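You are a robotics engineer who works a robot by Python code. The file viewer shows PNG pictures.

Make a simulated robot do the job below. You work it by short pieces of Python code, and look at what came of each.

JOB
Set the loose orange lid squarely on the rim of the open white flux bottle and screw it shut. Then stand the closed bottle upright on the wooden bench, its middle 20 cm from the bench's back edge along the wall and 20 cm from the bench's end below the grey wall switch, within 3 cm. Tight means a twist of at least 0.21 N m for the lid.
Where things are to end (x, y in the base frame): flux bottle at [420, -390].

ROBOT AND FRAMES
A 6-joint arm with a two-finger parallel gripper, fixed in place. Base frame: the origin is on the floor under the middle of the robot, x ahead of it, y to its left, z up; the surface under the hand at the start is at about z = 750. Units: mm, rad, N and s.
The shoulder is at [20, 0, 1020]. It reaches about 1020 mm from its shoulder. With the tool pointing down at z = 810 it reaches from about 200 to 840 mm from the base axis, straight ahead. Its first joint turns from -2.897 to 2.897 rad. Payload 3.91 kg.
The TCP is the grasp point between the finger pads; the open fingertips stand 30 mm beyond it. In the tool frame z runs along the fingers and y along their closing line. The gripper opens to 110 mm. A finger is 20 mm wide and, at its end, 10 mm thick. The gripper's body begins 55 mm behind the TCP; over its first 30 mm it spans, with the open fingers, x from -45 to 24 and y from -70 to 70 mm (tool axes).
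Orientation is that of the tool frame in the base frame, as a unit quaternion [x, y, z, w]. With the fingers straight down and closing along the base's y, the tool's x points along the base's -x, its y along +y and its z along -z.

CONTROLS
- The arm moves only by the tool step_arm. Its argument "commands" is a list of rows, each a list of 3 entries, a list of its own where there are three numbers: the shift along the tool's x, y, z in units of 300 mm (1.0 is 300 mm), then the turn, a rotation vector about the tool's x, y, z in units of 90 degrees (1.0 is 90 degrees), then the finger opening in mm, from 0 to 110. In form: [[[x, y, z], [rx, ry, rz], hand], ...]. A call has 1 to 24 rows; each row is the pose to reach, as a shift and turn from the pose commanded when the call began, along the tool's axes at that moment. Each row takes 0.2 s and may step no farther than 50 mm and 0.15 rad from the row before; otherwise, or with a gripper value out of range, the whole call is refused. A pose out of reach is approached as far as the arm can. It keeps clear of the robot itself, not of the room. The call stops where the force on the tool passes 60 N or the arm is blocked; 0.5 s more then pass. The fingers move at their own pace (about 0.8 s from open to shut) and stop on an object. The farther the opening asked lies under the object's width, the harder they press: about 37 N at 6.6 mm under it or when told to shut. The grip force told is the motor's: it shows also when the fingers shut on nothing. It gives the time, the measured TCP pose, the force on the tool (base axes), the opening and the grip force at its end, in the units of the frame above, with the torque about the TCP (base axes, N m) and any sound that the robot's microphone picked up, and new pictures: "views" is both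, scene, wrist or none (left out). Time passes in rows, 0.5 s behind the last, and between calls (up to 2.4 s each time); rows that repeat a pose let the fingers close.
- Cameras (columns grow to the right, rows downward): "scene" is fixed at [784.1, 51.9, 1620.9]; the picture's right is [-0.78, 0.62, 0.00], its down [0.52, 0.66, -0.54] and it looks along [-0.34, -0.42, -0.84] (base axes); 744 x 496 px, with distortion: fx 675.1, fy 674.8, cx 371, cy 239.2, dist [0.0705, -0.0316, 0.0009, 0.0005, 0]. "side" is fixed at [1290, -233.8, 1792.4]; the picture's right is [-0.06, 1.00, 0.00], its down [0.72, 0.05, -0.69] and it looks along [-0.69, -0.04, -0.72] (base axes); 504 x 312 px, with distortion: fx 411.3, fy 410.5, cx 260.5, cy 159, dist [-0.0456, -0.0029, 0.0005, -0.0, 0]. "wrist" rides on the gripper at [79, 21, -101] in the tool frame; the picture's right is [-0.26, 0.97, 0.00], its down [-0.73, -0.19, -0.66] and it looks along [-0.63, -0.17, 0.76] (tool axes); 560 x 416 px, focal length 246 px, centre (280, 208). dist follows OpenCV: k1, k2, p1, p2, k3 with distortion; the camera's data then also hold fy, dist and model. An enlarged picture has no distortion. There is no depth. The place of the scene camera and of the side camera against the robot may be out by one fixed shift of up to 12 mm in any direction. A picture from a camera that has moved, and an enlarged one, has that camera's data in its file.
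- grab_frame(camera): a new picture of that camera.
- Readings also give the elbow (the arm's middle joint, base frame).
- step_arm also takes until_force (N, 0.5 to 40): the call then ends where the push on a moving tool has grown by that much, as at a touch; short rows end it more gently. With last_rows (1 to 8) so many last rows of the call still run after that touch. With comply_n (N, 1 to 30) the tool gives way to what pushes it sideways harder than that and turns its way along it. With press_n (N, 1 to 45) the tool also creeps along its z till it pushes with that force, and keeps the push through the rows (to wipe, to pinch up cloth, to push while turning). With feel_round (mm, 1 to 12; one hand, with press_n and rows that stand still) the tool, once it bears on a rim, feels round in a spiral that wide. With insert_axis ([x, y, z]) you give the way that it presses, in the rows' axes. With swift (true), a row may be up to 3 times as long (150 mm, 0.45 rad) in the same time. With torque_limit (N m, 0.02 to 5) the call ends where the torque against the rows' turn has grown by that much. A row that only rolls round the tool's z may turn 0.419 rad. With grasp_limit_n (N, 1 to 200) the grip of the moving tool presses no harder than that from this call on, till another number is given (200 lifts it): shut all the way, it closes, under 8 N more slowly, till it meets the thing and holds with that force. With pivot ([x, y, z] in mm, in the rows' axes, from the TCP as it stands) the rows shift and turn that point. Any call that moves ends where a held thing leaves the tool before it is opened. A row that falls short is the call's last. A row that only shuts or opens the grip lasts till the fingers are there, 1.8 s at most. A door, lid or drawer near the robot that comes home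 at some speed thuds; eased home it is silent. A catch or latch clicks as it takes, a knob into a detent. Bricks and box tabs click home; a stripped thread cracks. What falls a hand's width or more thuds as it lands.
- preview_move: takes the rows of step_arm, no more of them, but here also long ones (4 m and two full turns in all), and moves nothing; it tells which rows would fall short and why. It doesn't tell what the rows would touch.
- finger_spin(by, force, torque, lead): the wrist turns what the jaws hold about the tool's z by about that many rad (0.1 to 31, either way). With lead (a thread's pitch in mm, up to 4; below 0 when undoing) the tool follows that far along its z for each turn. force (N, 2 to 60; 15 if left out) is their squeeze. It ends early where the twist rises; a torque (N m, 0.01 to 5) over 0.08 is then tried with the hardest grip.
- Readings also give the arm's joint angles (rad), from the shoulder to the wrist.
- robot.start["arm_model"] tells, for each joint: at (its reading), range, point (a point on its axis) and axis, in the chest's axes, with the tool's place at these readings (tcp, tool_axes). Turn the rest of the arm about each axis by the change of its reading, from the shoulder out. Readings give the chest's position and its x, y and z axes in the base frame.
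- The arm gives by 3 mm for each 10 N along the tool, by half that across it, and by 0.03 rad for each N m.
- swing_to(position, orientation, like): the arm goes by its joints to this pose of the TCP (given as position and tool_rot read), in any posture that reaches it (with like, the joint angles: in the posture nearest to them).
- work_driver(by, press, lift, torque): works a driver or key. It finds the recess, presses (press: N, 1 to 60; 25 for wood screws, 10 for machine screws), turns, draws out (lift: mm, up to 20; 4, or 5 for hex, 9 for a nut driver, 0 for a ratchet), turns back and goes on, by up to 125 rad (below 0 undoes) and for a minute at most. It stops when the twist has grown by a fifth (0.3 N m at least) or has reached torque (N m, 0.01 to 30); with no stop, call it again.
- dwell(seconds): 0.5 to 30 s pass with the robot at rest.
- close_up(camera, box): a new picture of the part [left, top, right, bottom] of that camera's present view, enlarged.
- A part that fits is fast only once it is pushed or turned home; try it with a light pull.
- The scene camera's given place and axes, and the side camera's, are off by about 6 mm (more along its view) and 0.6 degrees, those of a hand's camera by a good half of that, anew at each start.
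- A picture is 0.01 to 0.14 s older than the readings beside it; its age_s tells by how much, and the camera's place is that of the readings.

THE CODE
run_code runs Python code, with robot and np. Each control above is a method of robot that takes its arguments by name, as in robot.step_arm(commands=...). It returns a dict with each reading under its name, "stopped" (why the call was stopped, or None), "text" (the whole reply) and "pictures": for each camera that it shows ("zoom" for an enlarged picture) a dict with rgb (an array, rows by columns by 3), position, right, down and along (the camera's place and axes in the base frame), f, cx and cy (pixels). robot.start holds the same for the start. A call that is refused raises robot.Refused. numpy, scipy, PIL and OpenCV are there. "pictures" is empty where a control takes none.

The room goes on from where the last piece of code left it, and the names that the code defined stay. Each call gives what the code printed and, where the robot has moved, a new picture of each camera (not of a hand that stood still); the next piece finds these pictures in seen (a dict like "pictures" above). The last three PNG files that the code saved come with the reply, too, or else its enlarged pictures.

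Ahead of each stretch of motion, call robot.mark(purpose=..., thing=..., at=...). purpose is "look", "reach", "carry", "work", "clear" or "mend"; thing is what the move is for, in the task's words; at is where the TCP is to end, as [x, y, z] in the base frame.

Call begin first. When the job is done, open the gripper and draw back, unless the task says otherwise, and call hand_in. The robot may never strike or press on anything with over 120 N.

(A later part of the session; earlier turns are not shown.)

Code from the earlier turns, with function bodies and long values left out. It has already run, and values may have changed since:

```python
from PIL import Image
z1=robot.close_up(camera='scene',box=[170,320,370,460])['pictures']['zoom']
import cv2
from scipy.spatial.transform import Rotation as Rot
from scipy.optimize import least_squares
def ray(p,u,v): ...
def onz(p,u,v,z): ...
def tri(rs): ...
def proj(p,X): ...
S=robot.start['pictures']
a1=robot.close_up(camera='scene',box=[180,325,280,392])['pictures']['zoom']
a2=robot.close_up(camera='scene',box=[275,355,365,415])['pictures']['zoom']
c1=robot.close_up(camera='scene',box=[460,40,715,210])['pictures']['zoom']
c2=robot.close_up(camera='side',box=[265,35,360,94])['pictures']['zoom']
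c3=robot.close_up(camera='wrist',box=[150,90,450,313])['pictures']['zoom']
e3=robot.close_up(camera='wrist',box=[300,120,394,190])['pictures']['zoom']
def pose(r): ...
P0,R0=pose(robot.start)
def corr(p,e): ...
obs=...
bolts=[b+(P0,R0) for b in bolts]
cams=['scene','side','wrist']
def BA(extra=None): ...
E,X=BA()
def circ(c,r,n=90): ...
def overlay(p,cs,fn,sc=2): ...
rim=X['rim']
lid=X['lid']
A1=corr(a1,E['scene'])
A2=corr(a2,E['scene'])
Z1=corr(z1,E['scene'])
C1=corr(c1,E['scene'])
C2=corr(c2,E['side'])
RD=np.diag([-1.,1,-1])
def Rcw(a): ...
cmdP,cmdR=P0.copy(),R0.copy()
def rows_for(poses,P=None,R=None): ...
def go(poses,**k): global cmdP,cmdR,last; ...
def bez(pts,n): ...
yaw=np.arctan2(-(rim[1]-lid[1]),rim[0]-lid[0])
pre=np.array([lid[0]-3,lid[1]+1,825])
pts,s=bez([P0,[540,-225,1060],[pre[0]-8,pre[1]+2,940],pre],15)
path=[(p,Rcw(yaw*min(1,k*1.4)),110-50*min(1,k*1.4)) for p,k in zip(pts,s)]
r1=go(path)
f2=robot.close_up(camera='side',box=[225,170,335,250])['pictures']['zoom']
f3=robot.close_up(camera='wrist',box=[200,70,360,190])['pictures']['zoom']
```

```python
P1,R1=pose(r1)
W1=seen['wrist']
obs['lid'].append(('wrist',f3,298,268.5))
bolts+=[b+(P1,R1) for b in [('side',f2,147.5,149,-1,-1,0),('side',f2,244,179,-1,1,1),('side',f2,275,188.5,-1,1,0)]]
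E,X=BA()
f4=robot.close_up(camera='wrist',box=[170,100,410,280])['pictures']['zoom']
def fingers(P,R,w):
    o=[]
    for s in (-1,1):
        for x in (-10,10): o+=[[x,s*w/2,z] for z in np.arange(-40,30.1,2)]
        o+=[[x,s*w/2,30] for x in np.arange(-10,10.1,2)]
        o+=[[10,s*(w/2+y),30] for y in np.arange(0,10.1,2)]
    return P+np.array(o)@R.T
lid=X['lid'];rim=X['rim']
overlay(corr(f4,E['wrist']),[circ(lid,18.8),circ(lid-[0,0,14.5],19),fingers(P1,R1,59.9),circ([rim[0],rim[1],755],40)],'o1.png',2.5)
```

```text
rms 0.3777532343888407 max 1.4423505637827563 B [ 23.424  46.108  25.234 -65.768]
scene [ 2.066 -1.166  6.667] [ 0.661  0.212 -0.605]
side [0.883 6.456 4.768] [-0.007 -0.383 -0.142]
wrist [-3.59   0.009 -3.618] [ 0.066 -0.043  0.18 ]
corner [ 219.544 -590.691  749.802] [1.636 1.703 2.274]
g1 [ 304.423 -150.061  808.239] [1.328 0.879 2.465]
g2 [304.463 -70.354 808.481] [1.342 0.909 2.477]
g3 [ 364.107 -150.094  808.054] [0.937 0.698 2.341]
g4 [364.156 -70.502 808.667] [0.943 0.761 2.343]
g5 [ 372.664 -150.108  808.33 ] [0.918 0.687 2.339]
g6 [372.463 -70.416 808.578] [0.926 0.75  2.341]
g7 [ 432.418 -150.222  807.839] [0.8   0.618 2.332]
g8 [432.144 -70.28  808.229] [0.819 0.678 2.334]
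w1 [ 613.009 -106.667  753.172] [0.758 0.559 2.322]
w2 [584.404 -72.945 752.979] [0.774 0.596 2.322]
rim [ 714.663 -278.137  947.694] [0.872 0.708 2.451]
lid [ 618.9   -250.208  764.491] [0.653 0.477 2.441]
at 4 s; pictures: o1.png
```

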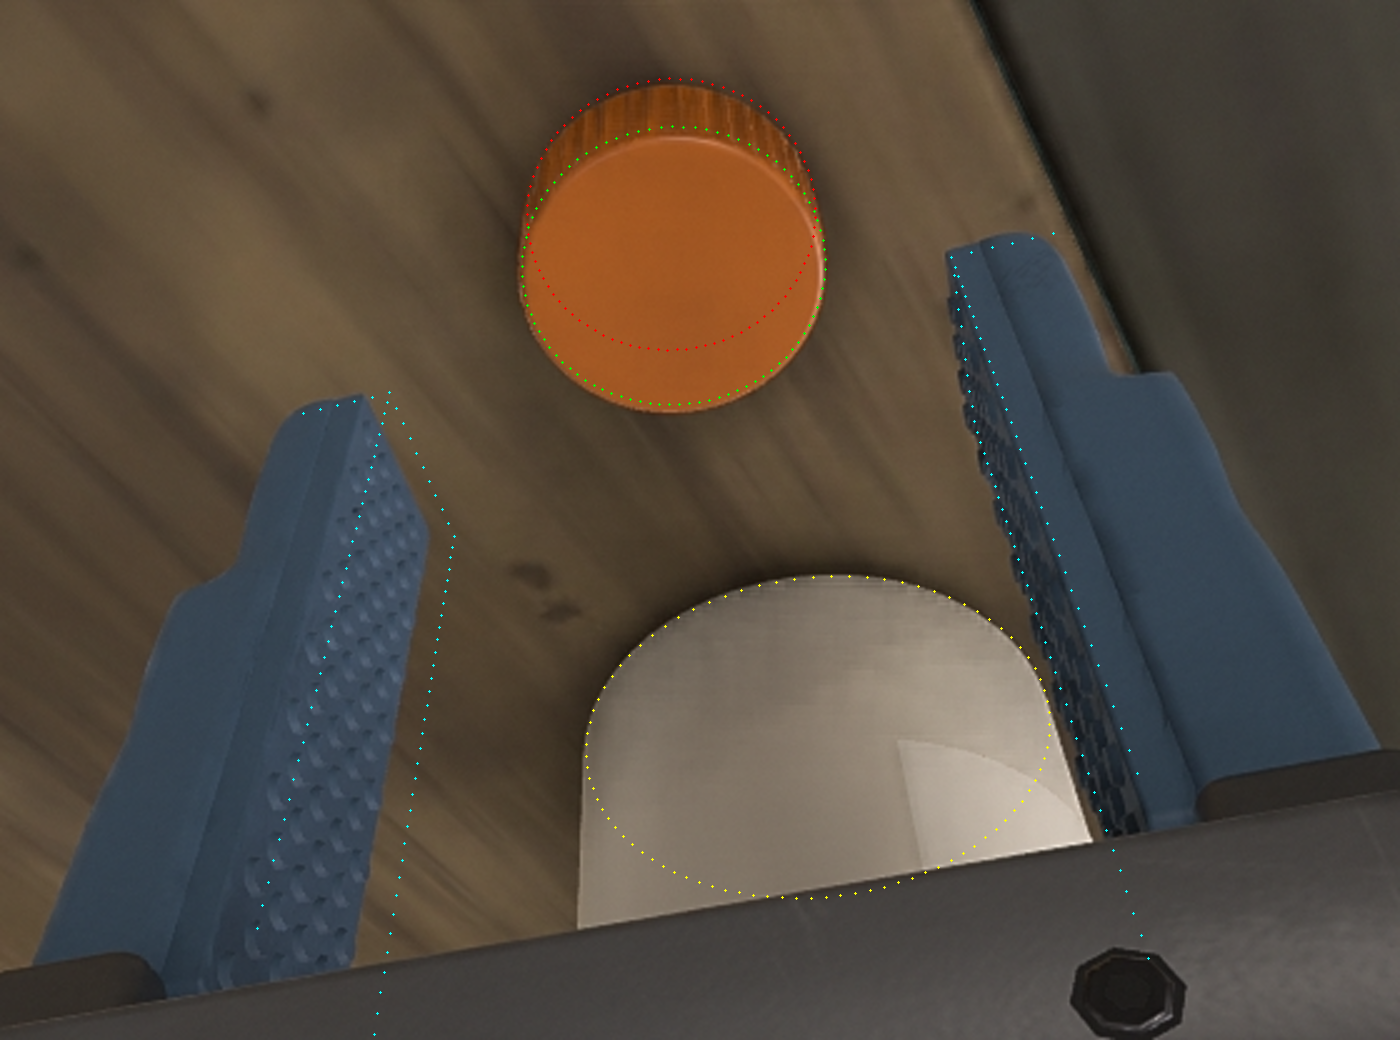

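```python
tips=[('wrist',f4,363/2.5-.3,395/2.5-.3,1,-1,59.9,P1,R1),('wrist',f4,429/2.5-.3,528/2.5-.3,-1,-1,59.9,P1,R1),('wrist',f3,462,255,1,1,59.9,P1,R1),
('wrist',c3,85,165,1,-1,109.9,P0,R0),('wrist',c3,108,203,-1,-1,109.9,P0,R0),('wrist',e3,463,74,1,1,109.9,P0,R0),
('scene',c1,154,240,-1,-1,109.9,P0,R0),('scene',c1,195,214,1,-1,109.9,P0,R0)]
obs['lid'][-1]=('wrist',f3,298,264.5)
def BA(extra=None):
    names=list(obs)
    X0=np.concatenate([tri([ray(p,u,v) for c,p,u,v in obs[n]])[0] for n in names])
    def f(x,show=False):
        E={c:x[6*i:6*i+6] for i,c in enumerate(cams)};B=x[18:25];X=dict(zip(names,x[25:].reshape(-1,3)))
        r=[]
        for n in names:
            for c,p,u,v in obs[n]:
                s=max(1.0,p['f']*0.0004)
                if c=='wrist' and np.linalg.norm(p['position']-X[n])<300: s=3
                r+=list((proj(corr(p,E[c]),X[n])[0]-[u,v])/s)
        for c,p,u,v,sx,sy,w,P,R in bolts:
            r+=list((proj(corr(p,E[c]),P+R@[sx*B[0],sy*B[1+w],B[3]])[0]-[u,v])/2.0)
            if show: print('bolt',c,np.array(r[-2:])*2)
        for c,p,u,v,sx,sy,w,P,R in tips:
            r+=list((proj(corr(p,E[c]),P+R@[sx*B[5],sy*(w/2+B[4]),B[6]])[0]-[u,v])/1.5)
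            if show: print('tip',c,np.array(r[-2:])*1.5)
        r+=[(B[5]-10)/.5,(B[6]-30)/.5]
        r+=list((X['corner']-[220,-590,750])/[5,5,3])
        r+=[(X['w1'][2]-X['corner'][2]-3)/1,(X['w2'][2]-X['corner'][2]-3)/1]
        gz=np.array([X['g%d'%i][2] for i in range(1,9)]);r+=list((gz-gz.mean())/1.0)
        for c in cams:
            k=0.6 if c=='wrist' else 1
            r+=list(E[c][:3]/(np.array([3,3,4]) if c=='wrist' else np.array([8,8,10])))+list(E[c][3:]/(0.008*k))
        if extra: r+=list(extra(X))
        return np.array(r)
    s=least_squares(f,np.concatenate([np.zeros(18),[22,45,25,-65,0,10,30],X0]),x_scale='jac')
    x=s.x;cov=np.linalg.inv(s.jac.T@s.jac);sd=np.sqrt(np.diag(cov));f(x,True)
    E={c:x[6*i:6*i+6] for i,c in enumerate(cams)};X=dict(zip(names,x[25:].reshape(-1,3)))
    print('rms',np.sqrt(np.mean(s.fun**2)),'max',np.abs(s.fun).max(),'B',x[18:25])
    for c in cams: print(c,E[c][:3],np.degrees(E[c][3:]))
    for n,d in zip(names,sd[25:].reshape(-1,3)):
        if n in('rim','lid','corner'): print(n,X[n],d)
    return E,X
E,X=BA()
lid=X['lid'];rim=X['rim']
print(R0.T@(S['wrist']['position']-P0),R1.T@(f4['position']-P1))
overlay(corr(f4,E['wrist']),[circ(lid,18.8),circ(lid-[0,0,14.5],19),fingers(P1,R1,62),circ([rim[0],rim[1],755],40)],'o1.png',2.5)
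```

```text
bolt side [-0.235 -0.196]
bolt side [ 0.063 -0.5  ]
bolt side [-0.648  0.106]
bolt side [ 0.456 -0.187]
bolt scene [ 1.37  -0.236]
bolt scene [1.064 0.066]
bolt scene [0.958 0.509]
bolt wrist [-1.314 -0.496]
bolt wrist [-1.788 -1.054]
bolt wrist [-1.839  0.247]
bolt wrist [-0.809  0.814]
bolt side [1.106 0.764]
bolt side [2.086 0.204]
bolt side [ 0.238 -0.491]
tip wrist [4.61  1.464]
tip wrist [3.029 2.847]
tip wrist [6.682 4.573]
tip wrist [-3.909 -4.518]
tip wrist [-2.059 -0.564]
tip wrist [-3.302 -2.543]
tip scene [-0.716 -0.674]
tip scene [-1.534 -0.149]
rms 0.8320716669827369 max 4.454700732191895 B [ 21.337  46.096  25.208 -62.441   0.387   9.268  29.936]
scene [ 6.311 -2.099  9.727] [ 0.508 -0.075 -0.602]
side [1.755 4.387 8.659] [-0.169 -0.404 -0.221]
wrist [-2.964 -0.58   0.269] [0.081 0.024 0.065]
corner [ 222.936 -589.05   749.045] [1.137 1.372 1.219]
rim [ 714.117 -277.407  946.554] [0.827 0.707 1.298]
lid [ 619.433 -249.466  763.794] [0.663 0.584 1.361]
[ 76.6    21.402 -99.143] [ 77.941  19.752 -98.136]
at 4 s; pictures: o1.png
```

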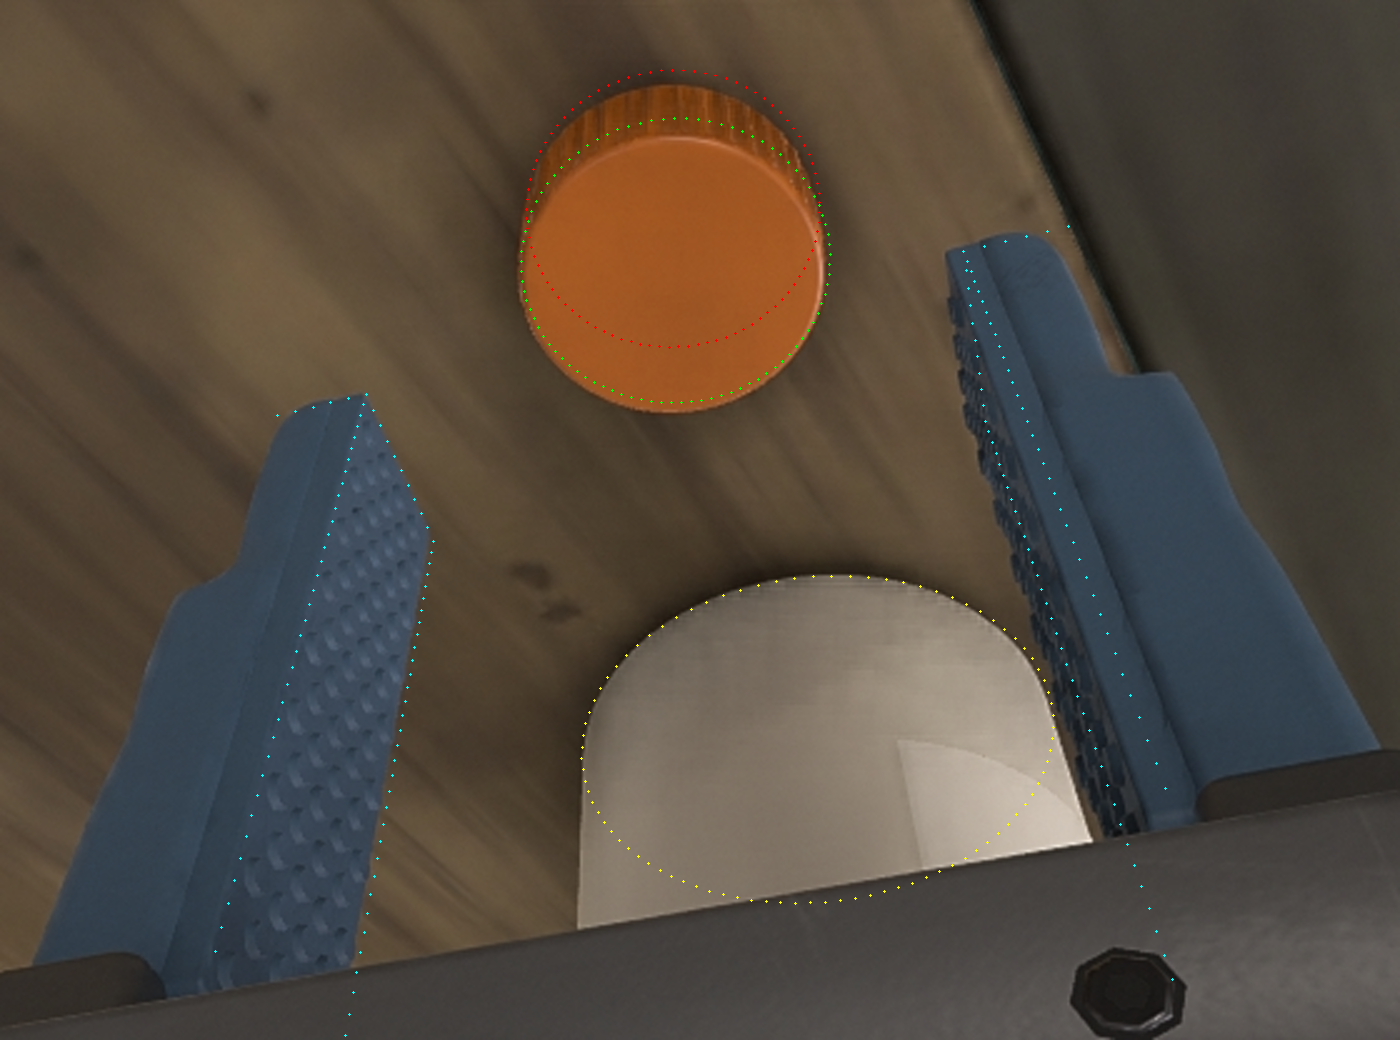

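```python
def camM(p): return np.stack([p['right'],p['down'],p['along']],1)
hist=[(pose(robot.start),S['wrist']),(pose(r1),f4)]
def mount():
    Mr=Rot.from_matrix(np.array([R.T@camM(p) for (P,R),p in hist])).mean().as_matrix()
    cs=np.array([(camM(p)@Mr.T).T@(p['position']-P) for (P,R),p in hist])
    return cs.mean(0),Mr
def toolfrom(p):
    c,Mr=mount();R=Rot.from_matrix(camM(p)@Mr.T).as_matrix();return p['position']-R@c,R
Q0=toolfrom(S['wrist']);Q1=toolfrom(f4)
print(Q0[0],Q0[1][:,2],Q1[0],Q1[1][:,2],cmdP, f3['position'],f4['position'],W1['position'])
bolts=[b[:7]+(Q0 if b[7] is P0 else Q1) for b in bolts]
tips=[b[:7]+(Q0 if b[7] is P0 else Q1) for b in tips]
obs['lid'][-1]=('wrist',f3,298,271)
E,X=BA()
lid=X['lid'];rim=X['rim']
overlay(corr(f4,E['wrist']),[circ(lid,18.8),circ(lid-[0,0,14.5],19),fingers(*Q1,61),circ([rim[0],rim[1],755],40)],'o1.png',2.5)
```

```text
[ 377.68  -166.165 1162.542] [-0.001 -0.003 -1.   ] [ 617.843 -250.142  825.042] [ 0.005  0.002 -1.   ] [ 617.212 -250.292  825.   ] [ 549.1 -208.6  923.4] [ 549.1 -208.6  923.4] [ 549.1 -208.6  923.4]
bolt side [-0.034  0.123]
bolt side [ 0.184 -0.299]
bolt side [-0.785  0.02 ]
bolt side [ 0.226 -0.392]
bolt scene [0.558 0.359]
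bolt scene [ 0.488 -0.091]
bolt scene [0.443 0.105]
bolt wrist [-0.511 -0.044]
bolt wrist [-0.491 -0.502]
bolt wrist [-0.44  -0.143]
bolt wrist [0.257 0.309]
bolt side [0.421 0.947]
bolt side [ 1.208 -0.181]
bolt side [-0.693 -1.045]
tip wrist [ 0.725 -0.543]
tip wrist [-0.332  0.732]
tip wrist [ 0.265 -0.077]
tip wrist [-0.925 -2.809]
tip wrist [0.926 0.847]
tip wrist [-0.005  0.658]
tip scene [-0.296 -0.127]
tip scene [-0.875  0.042]
rms 0.40013802684541616 max 1.8729767671151005 B [ 23.458  45.977  25.138 -64.168   0.92    9.406  29.964]
scene [ 1.914 -0.738  7.644] [ 0.618  0.193 -0.443]
side [-0.173  5.459  6.044] [-0.106 -0.312 -0.008]
wrist [-2.531 -0.461 -2.153] [-0.055 -0.122  0.271]
corner [ 220.695 -589.082  749.529] [1.135 1.37  1.217]
rim [ 715.292 -278.217  947.554] [0.835 0.708 1.301]
lid [ 620.13  -250.014  764.662] [0.667 0.59  1.354]
at 4 s; pictures: o1.png
```

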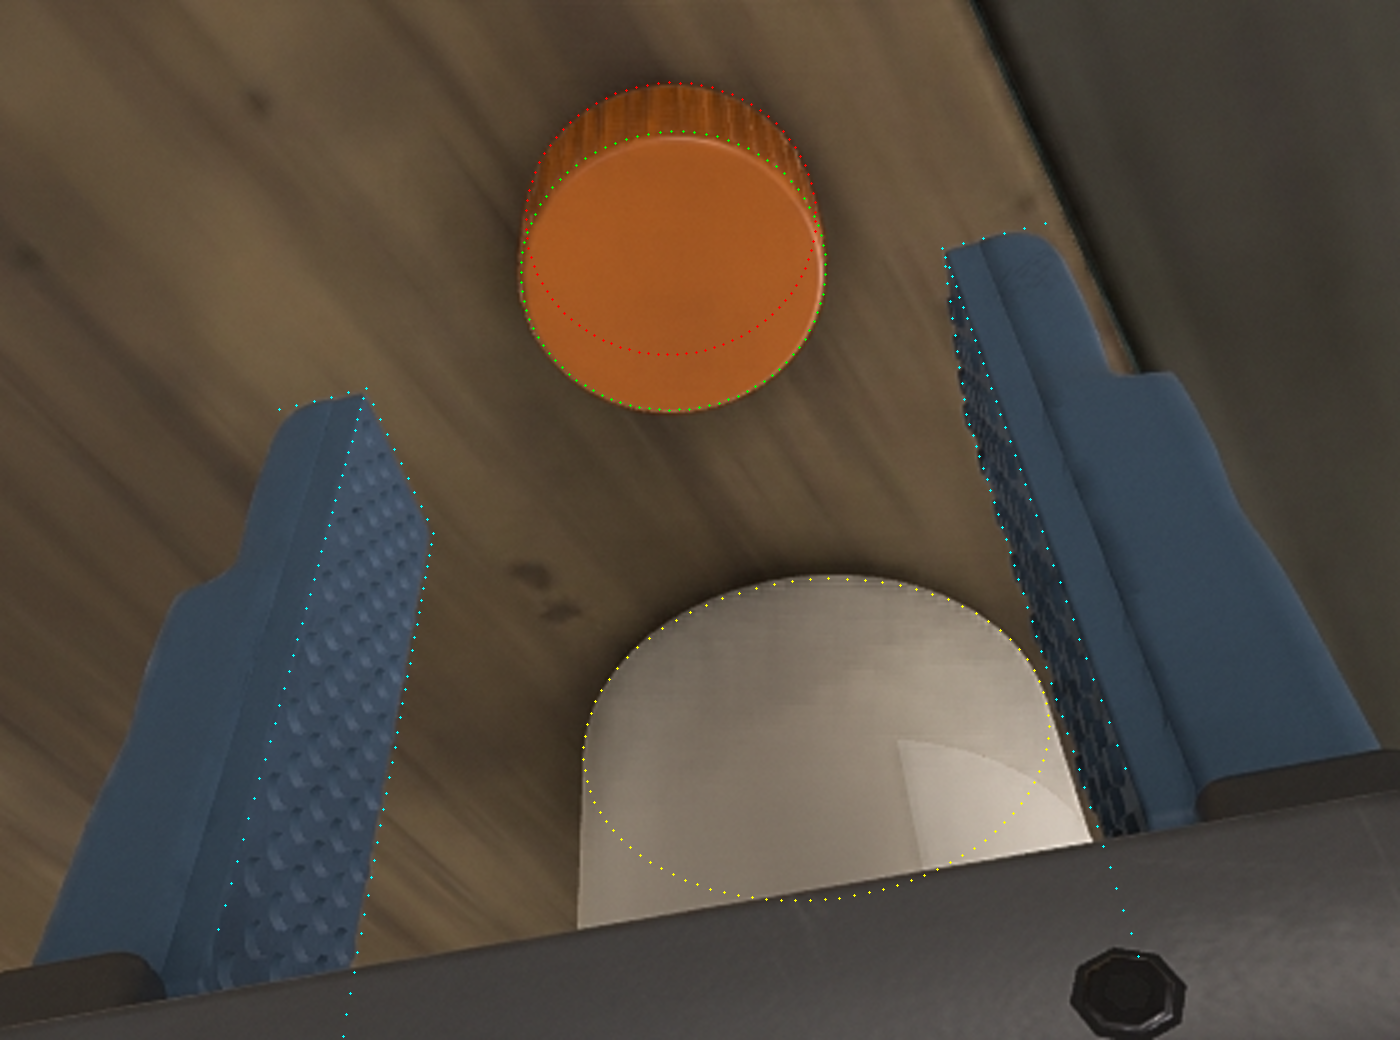

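```python
g=np.array([619.5,-250.2,782.5])
robot.mark(purpose='reach',thing='orange lid',at=g.tolist())
pts,s=bez([cmdP,[g[0],g[1],805],g],5)
r2=go([(p,Rcw(yaw),60-10*k) for p,k in zip(pts,s)]+[(g,Rcw(yaw),0)])
h1=robot.close_up(camera='wrist',box=[210,110,370,230])['pictures']['zoom']
hist.append((pose(r2),h1));Q2=toolfrom(h1);print(Q2)
overlay(corr(h1,E['wrist']),[circ(lid,18.8),circ(lid-[0,0,14.5],19),fingers(*Q2,r2['grip_width']+1.8)],'o1.png',2)
```

```text
time: 5.7
position: [619.5, -250.3, 782.1]
tool_rot: [0.144, 0.99, 0.001, 0.002]
ft_force: [0.2, 0.1, -1.0]
moment: [0.02, -0.01, 0.03]
grip_width: 36.6
grasp_force: 37.3
joint angles: [0.396, 1.052, 0.0, 1.171, 0.005, 0.915, -0.112]
elbow: [343.0, -136.2, 1254.7]
joints allow a turn about the tool's z of: [2.967, -2.793]
chest position: [-1.2, -0.1, 1020.6]
chest axes: [[1.0, 0.0, 0.0], [0.0, 1.0, 0.0], [0.0, 0.0, 1.0]]
(array([ 619.276, -250.559,  783.072]), array([[-0.958,  0.285,  0.003],
       [ 0.285,  0.958,  0.003],
       [-0.002,  0.003, -1.   ]]))
at 6 s; pictures: scene, wrist, side, o1.png
```

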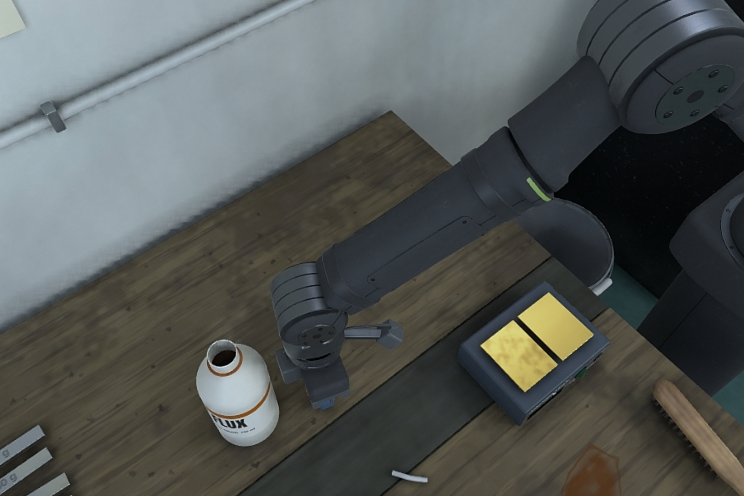

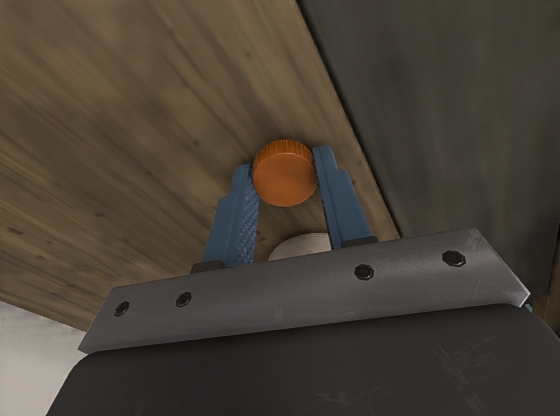

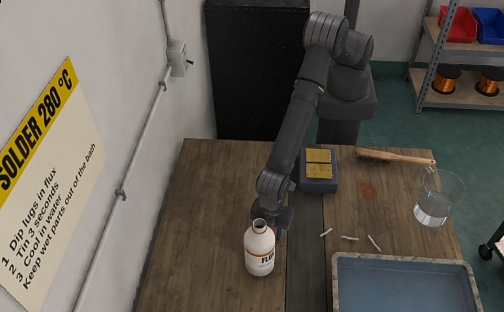

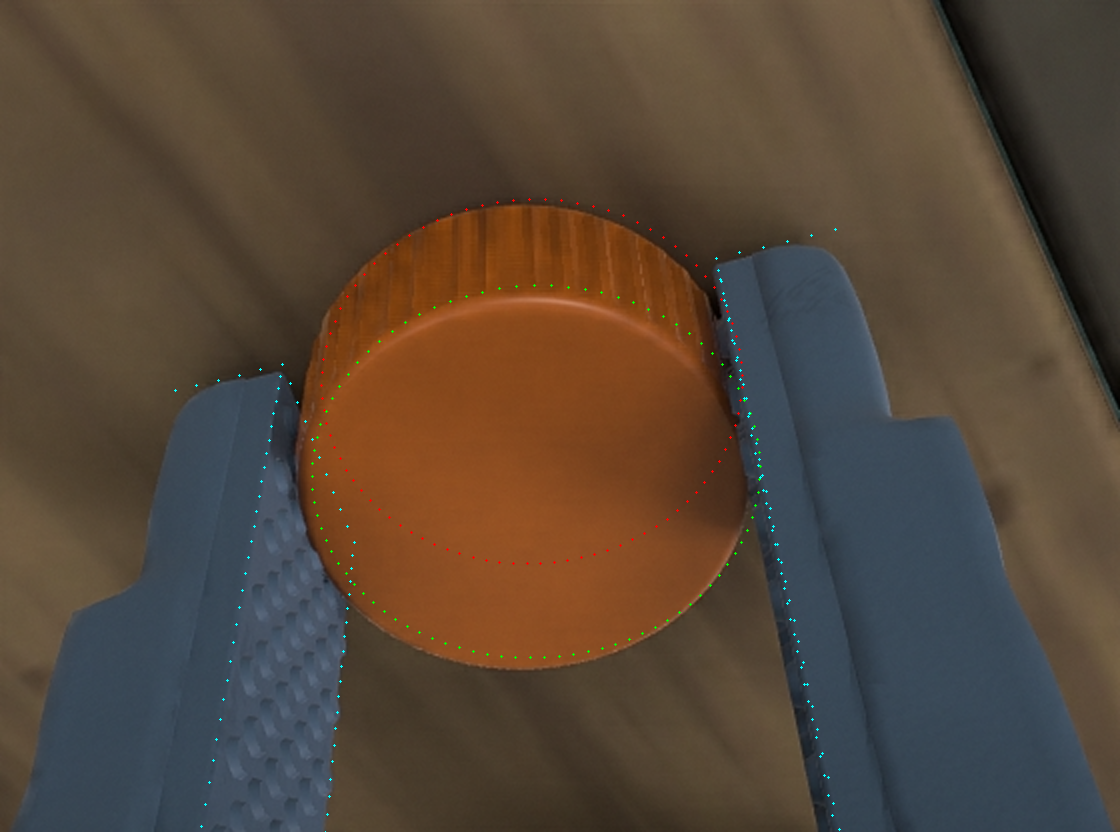

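```python
def orange_edge(p):
    hsv=cv2.cvtColor(np.ascontiguousarray(p['rgb']),cv2.COLOR_RGB2HSV)
    m=((hsv[...,0]<20)&(hsv[...,1]>150)&(hsv[...,2]>45)).astype(np.uint8)
    m=cv2.morphologyEx(m,cv2.MORPH_OPEN,np.ones((3,3)))
    cs,_=cv2.findContours(m,cv2.RETR_EXTERNAL,cv2.CHAIN_APPROX_NONE)
    return max(cs,key=cv2.contourArea)[:,0].astype(float)
def fitlid(p,Q,pts):
    pc=corr(p,E['wrist'])
    def model(x):
        a=np.vstack([circ([x[0],x[1],x[2]-13.8],19.1),circ([x[0],x[1],x[2]],19.1)]);return Q[0]+a@Q[1].T
    def f(x):
        h=cv2.convexHull(proj(pc,model(x)).astype(np.float32))
        return [cv2.pointPolygonTest(h,(float(u),float(v)),True)-.5 for u,v in pts[::4]]
    s=least_squares(f,[-1,0.1,33],diff_step=1e-2,loss='soft_l1');return s.x,np.std(s.fun),model(s.x)
lo,sd,mm=fitlid(h1,Q2,orange_edge(h1));print(lo,sd)
overlay(corr(h1,E['wrist']),[mm],'o1.png',2)
yaw2=-2.42
off=np.array([lo[0],lo[1],0])
hov=np.array([rim[0],rim[1],1003])-Rcw(yaw2)@off
up=[np.array([g[0]-d,g[1]+d*.3,z]) for d,z in ((0,794),(1,824),(2,864),(2,902))]
from math import comb
cp=np.array([up[-1],[g[0]-2,g[1],1040],[hov[0],hov[1],1055],hov])
u=np.arange(1,21)/20;t=1-(1-u)**1.6
pts=sum(comb(3,i)*((1-t)**(3-i)*t**i)[:,None]*cp[i] for i in range(4))
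wv=np.array([.5]+[1]*17+[.75,.3]);aa=yaw+(yaw2-yaw)*np.cumsum(wv)/wv.sum()
path=[(p,Rcw(yaw),0) for p in up]+[(p,Rcw(a),0) for p,a in zip(pts,aa)]
for p,a in zip(pts,aa): print(p,round(a,2),round(np.linalg.norm(p[:2]-rim[:2]),1),round(p[2]-33-rim[2],1))
print(robot.preview_move(commands=rows_for(path))['text'])
```

```text
[-0.236 -0.522 31.512] 2.65476518141614
[ 619.223 -250.235  932.356] 0.21 100.1 -48.2
[ 623.819 -251.687  957.554] 0.07 95.2 -23.0
[ 630.511 -253.732  978.121] -0.08 88.2 -2.4
[ 638.617 -256.173  994.554] -0.22 79.8 14.0
[ 647.554 -258.843 1007.32 ] -0.37 70.5 26.8
[ 656.827 -261.599 1016.858] -0.52 60.8 36.3
[ 666.026 -264.323 1023.579] -0.66 51.2 43.0
[ 674.823 -266.921 1027.869] -0.81 42.0 47.3
[ 682.963 -269.32  1030.089] -0.95 33.5 49.5
[ 690.263 -271.468 1030.578] -1.1 25.9 50.0
[ 696.602 -273.332 1029.653] -1.25 19.3 49.1
[ 701.92  -274.894 1027.611] -1.39 13.8 47.1
[ 706.21  -276.152 1024.734] -1.54 9.3 44.2
[ 709.512 -277.12  1021.287] -1.68 5.9 40.7
[ 711.907 -277.822 1017.523] -1.83 3.4 37.0
[ 713.512 -278.292 1013.689] -1.97 1.8 33.1
[ 714.469 -278.573 1010.026] -2.12 0.9 29.5
[ 714.942 -278.711 1006.791] -2.27 0.6 26.2
[ 715.104 -278.758 1004.279] -2.38 0.6 23.7
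[ 715.124 -278.764 1003.   ] -2.42 0.6 22.4
every row is in reach
at 6 s; pictures: scene, wrist, side, o1.png
```

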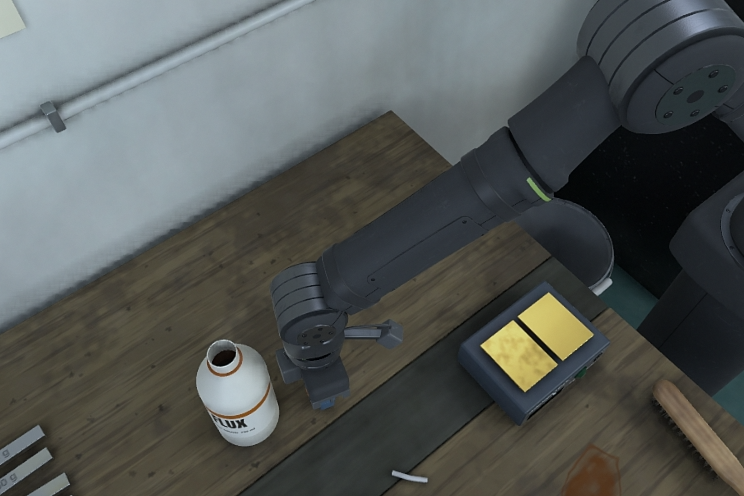

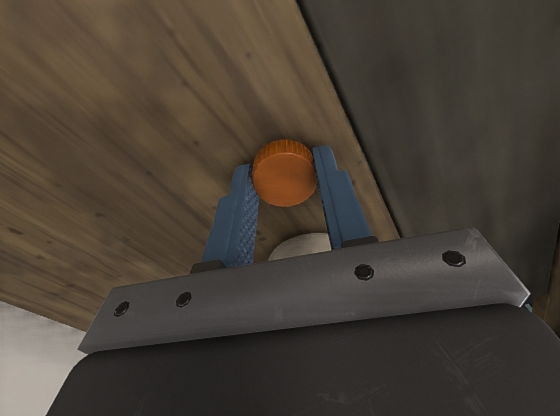

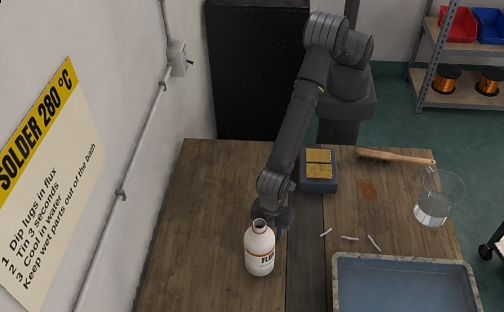

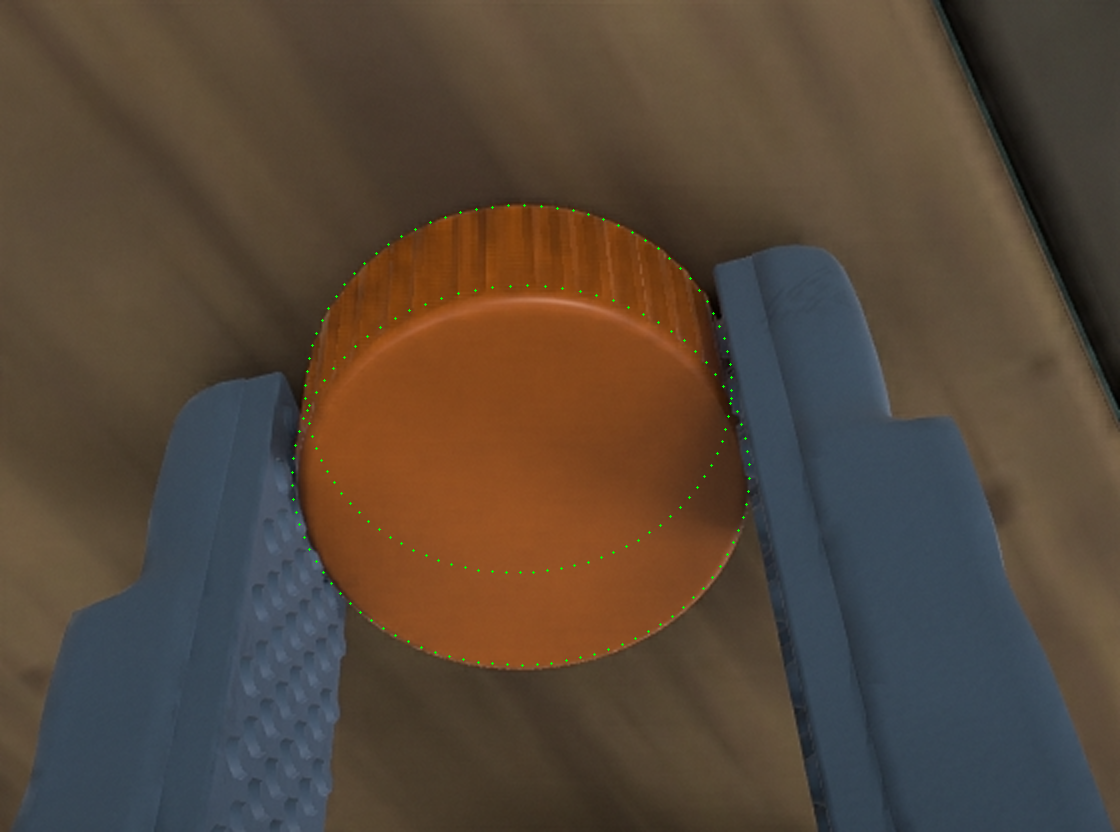

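```python
robot.mark(purpose='carry',thing='orange lid',at=[float(rim[0]),float(rim[1]),972])
r3=go(path)
i1=robot.close_up(camera='wrist',box=[210,100,370,220])['pictures']['zoom']
i2=robot.close_up(camera='scene',box=[165,300,285,380])['pictures']['zoom']
i3=robot.close_up(camera='side',box=[220,190,304,242])['pictures']['zoom']
hist.append((pose(r3),i1));Q3=toolfrom(i1);print(Q3)
lm=Q3[0]+np.vstack([circ([lo[0],lo[1],lo[2]-13.8],19.1),circ(lo,19.1)])@Q3[1].T
for p,c,fn in ((i1,'wrist','o1.png'),(i2,'scene','o2.png'),(i3,'side','o3.png')):
    overlay(corr(p,E[c]),[lm,circ(rim,16.1),circ(rim-[0,0,14.8],19.3)],fn,2)
```

```text
time: 10.9
position: [715.8, -277.6, 1003.6]
tool_rot: [0.936, -0.352, 0.0, 0.0]
ft_force: [-0.2, 0.4, 0.1]
moment: [-0.03, 0.03, 0.0]
grip_width: 36.6
grasp_force: 37.0
joint angles: [0.38, 1.054, 0.0, 0.557, 0.0, 1.531, -2.8]
elbow: [346.5, -129.4, 1255.2]
joints allow a turn about the tool's z of: [5.76, -0.175]
chest position: [-1.2, -0.1, 1020.6]
chest axes: [[1.0, 0.0, 0.0], [0.0, 1.0, 0.0], [0.0, 0.0, 1.0]]
(array([ 717.463, -278.544, 1004.964]), array([[ 0.751, -0.66 ,  0.002],
       [-0.66 , -0.751, -0.001],
       [ 0.002, -0.001, -1.   ]]))
at 11 s; pictures: scene, wrist, side, o1.png, o2.png, o3.png
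```

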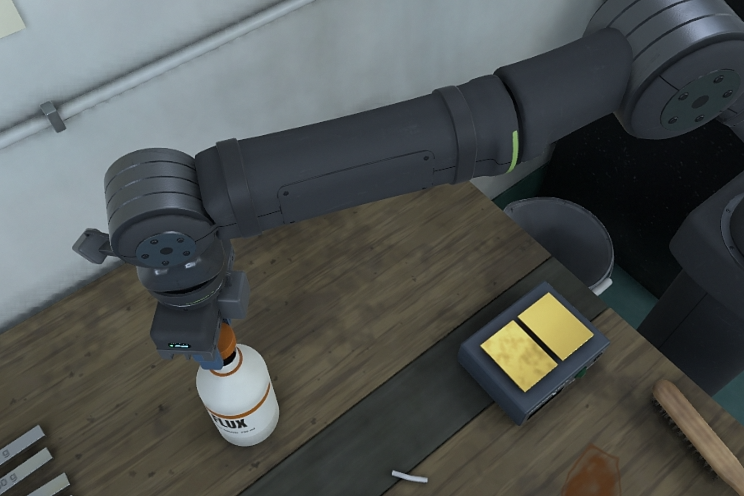

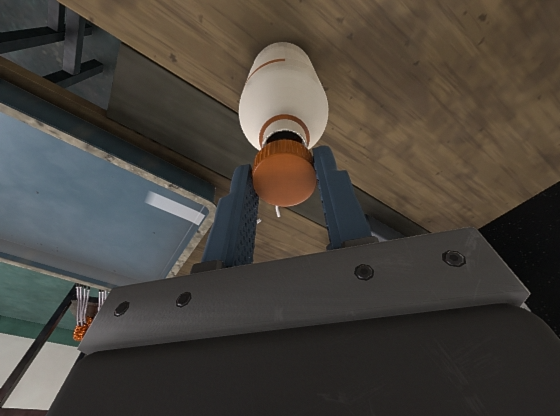

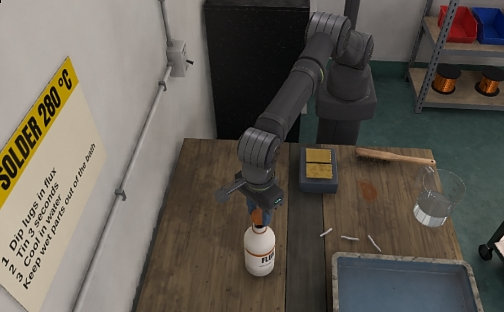

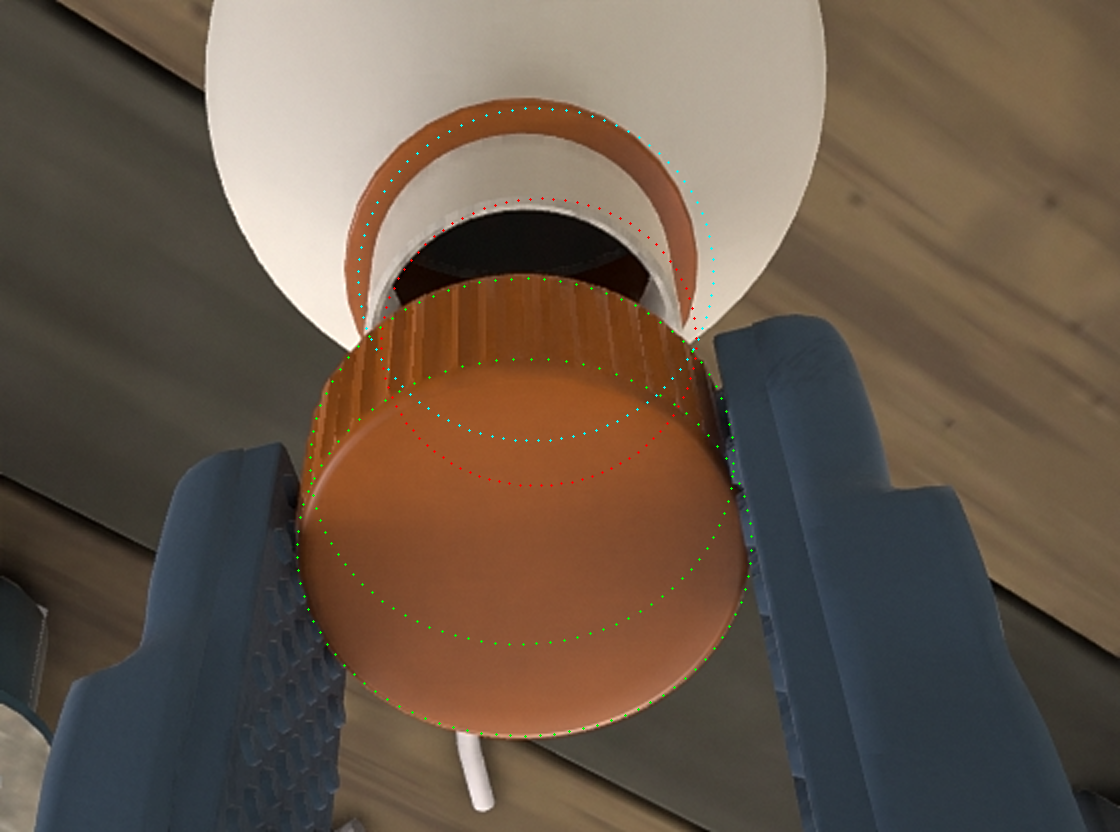

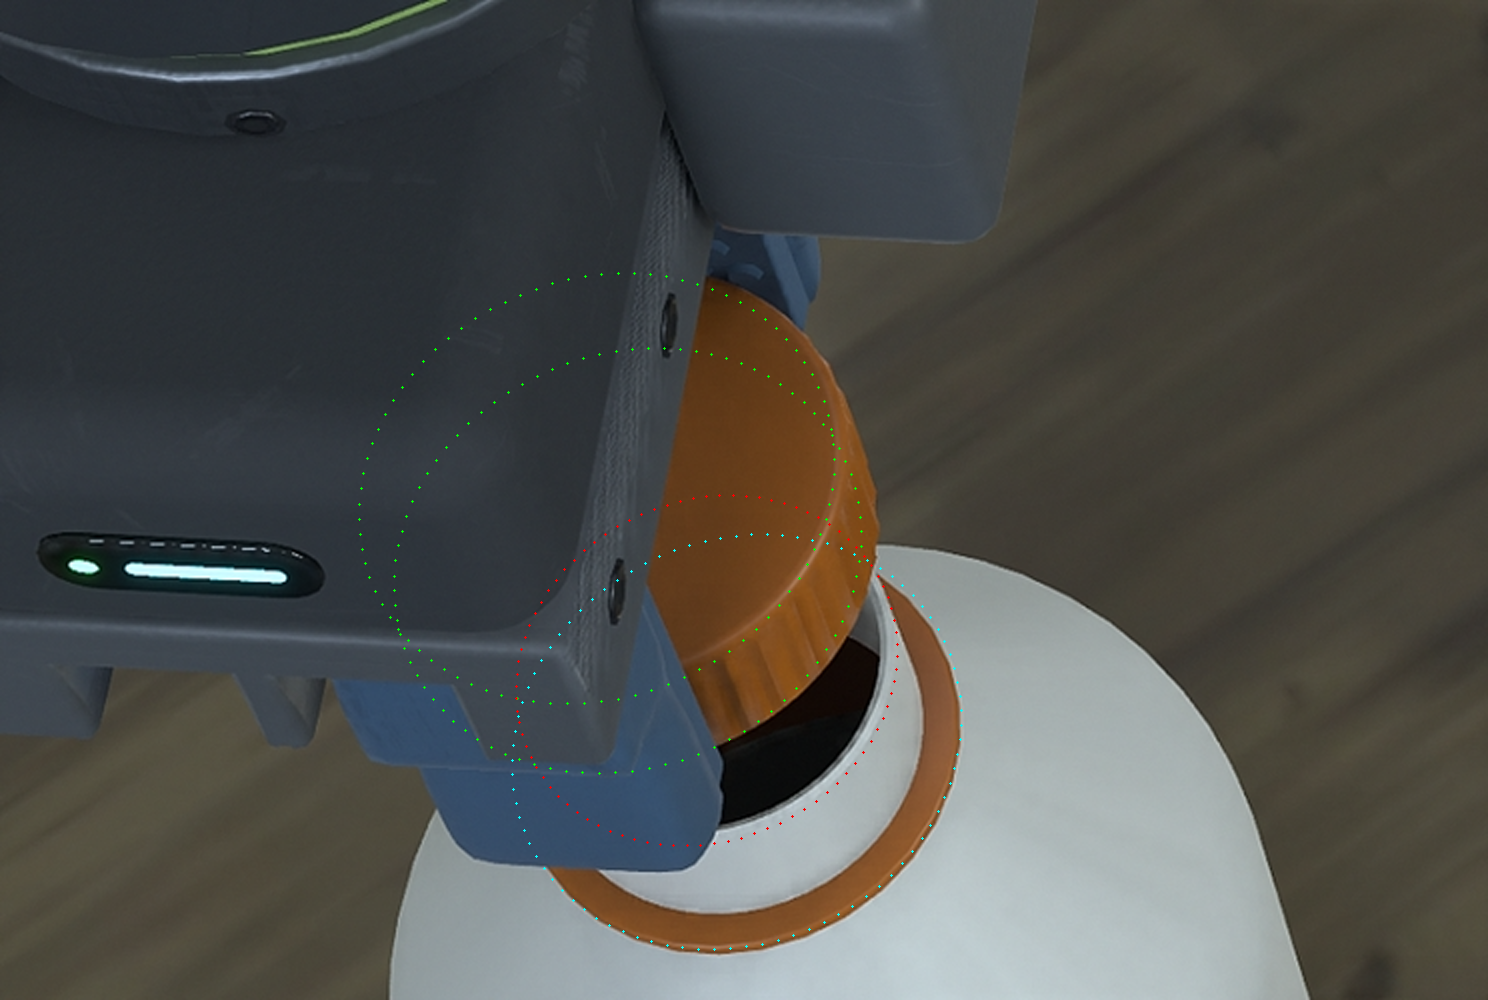

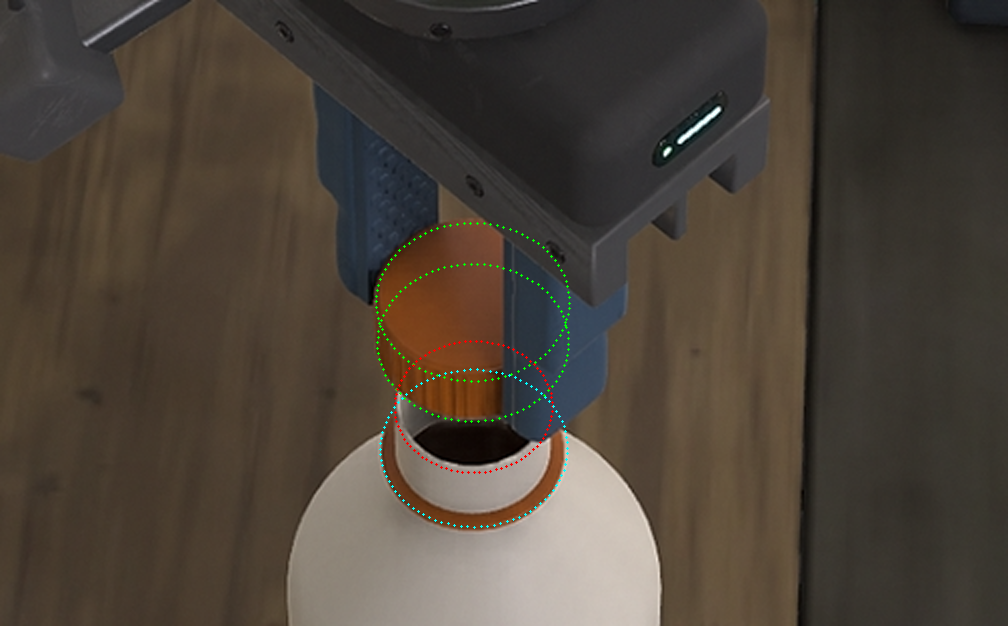

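```python
b=cmdP+[-0.5,-0.2,0]
r4=go([(b-[0,0,d],Rcw(yaw2),0) for d in (5,10,15,19,22,24.5,27,29,31,33,35,37,39)],until_force=4)
j1=robot.close_up(camera='wrist',box=[210,100,370,220])['pictures']['zoom']
j2=robot.close_up(camera='scene',box=[165,310,285,390])['pictures']['zoom']
j3=robot.close_up(camera='side',box=[220,195,304,247])['pictures']['zoom']
hist.append((pose(r4),j1));print(toolfrom(j1))
```

```text
time: 12.9
position: [715.7, -279.3, 980.0]
tool_rot: [0.936, -0.353, 0.0, 0.0]
ft_force: [-0.1, 0.5, 0.9]
moment: [0.05, 0.02, -0.02]
grip_width: 36.6
grasp_force: 37.6
joint angles: [0.382, 1.066, 0.0, 0.592, 0.0, 1.482, -2.801]
elbow: [347.1, -132.8, 1249.9]
joints allow a turn about the tool's z of: [5.76, -0.175]
chest position: [-1.2, -0.1, 1020.6]
chest axes: [[1.0, 0.0, 0.0], [0.0, 1.0, 0.0], [0.0, 0.0, 1.0]]
stopped in row 8: the force on the tool changed by as much as was asked; the commanded pose now lies on the row's line, as far along as the tool got
(array([ 716.256, -281.045,  979.452]), array([[ 0.751, -0.661, -0.   ],
       [-0.661, -0.751, -0.001],
       [ 0.001,  0.001, -1.   ]]))
at 13 s; pictures: scene, wrist, side, 039_zoom.png, 040_zoom.png, 041_zoom.png
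```

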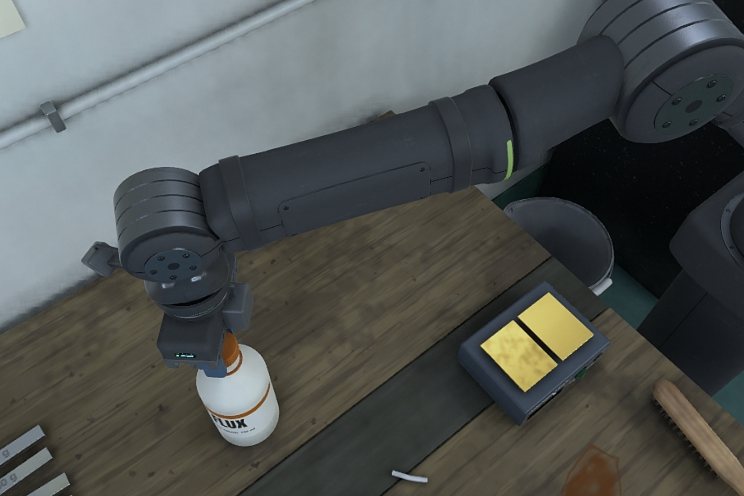

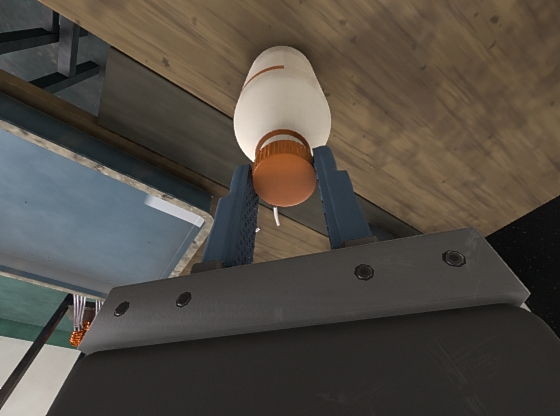

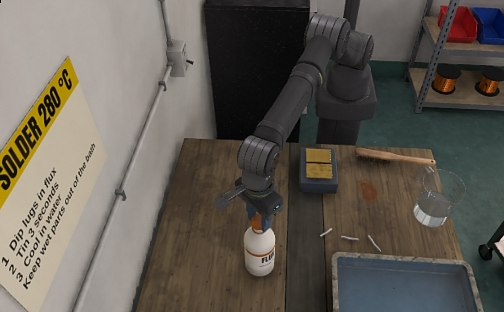

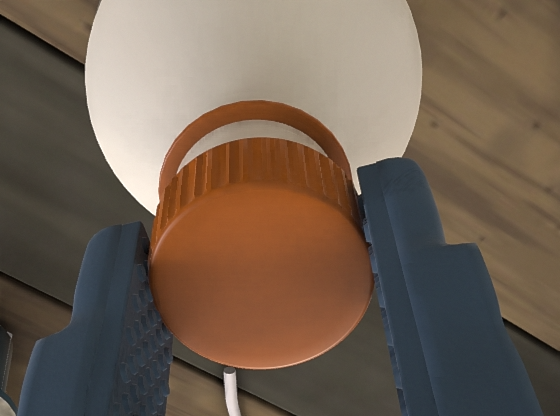

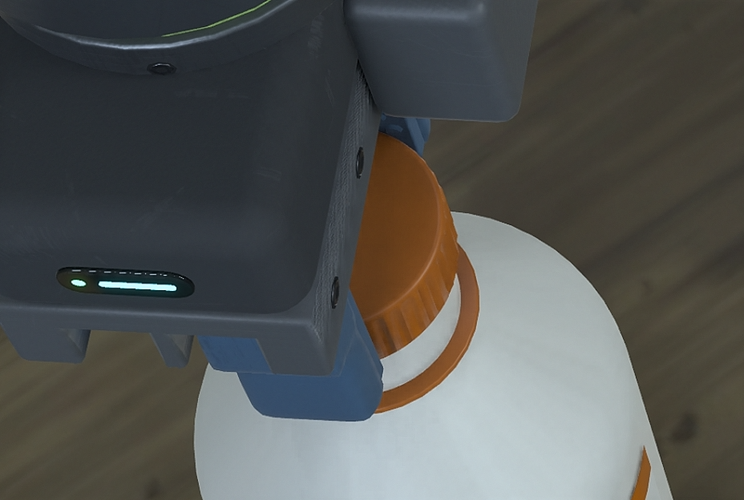

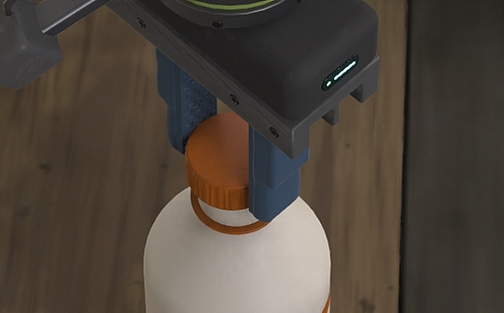

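```python
def crop(p,box,fn,sc):
    l,t,r,b_=box;im=Image.fromarray(p['rgb'][t:b_,l:r]).resize(((r-l)*sc,(b_-t)*sc),Image.BICUBIC);im.save(fn)
from scipy.ndimage import map_coordinates,gaussian_filter
def edges(p,c,r,angs,w=6):
    im=gaussian_filter(p['rgb'].astype(float),(0.7,0.7,0));out=[]
    for a in np.radians(angs):
        d=np.array([np.cos(a),np.sin(a),0]);t=np.array([-d[1],d[0],0])
        q=proj(p,c+r*d)[0];tt=proj(p,c+r*d+t*.1)[0]-q;tt/=np.linalg.norm(tt);n=np.array([tt[1],-tt[0]])
        s=np.arange(-w,w+.01,.25);xy=q+s[:,None]*n
        v=np.stack([map_coordinates(im[...,k],[xy[:,1],xy[:,0]],order=1) for k in range(3)],1)
        gr=gaussian_filter(np.linalg.norm(np.gradient(v,axis=0),axis=1),2);out.append(xy[np.argmax(gr)])
    return np.array(out)
J={'wrist':corr(j1,E['wrist']),'scene':corr(j2,E['scene']),'side':corr(j3,E['side'])}
for c,p in J.items():
    d=p['position']-rim;print(c,np.degrees(np.arctan2(d[1],d[0])))
L=np.array([rim[0],rim[1],947.3])
for (c,p),fn in zip(J.items(),('o1.png','o2.png','o3.png')):
    overlay(p,[circ(L,19.1),circ(L+[0,0,14],19.1),circ(rim-[0,0,14.8],19.3),circ(rim-[0,0,14.8],16.1)],fn,3 if c!='scene' else 2)
```

```text
wrist -54.842187132599214
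scene 78.88999397096626
side 4.402403570477418
at 13 s; pictures: o1.png, o2.png, o3.png
```

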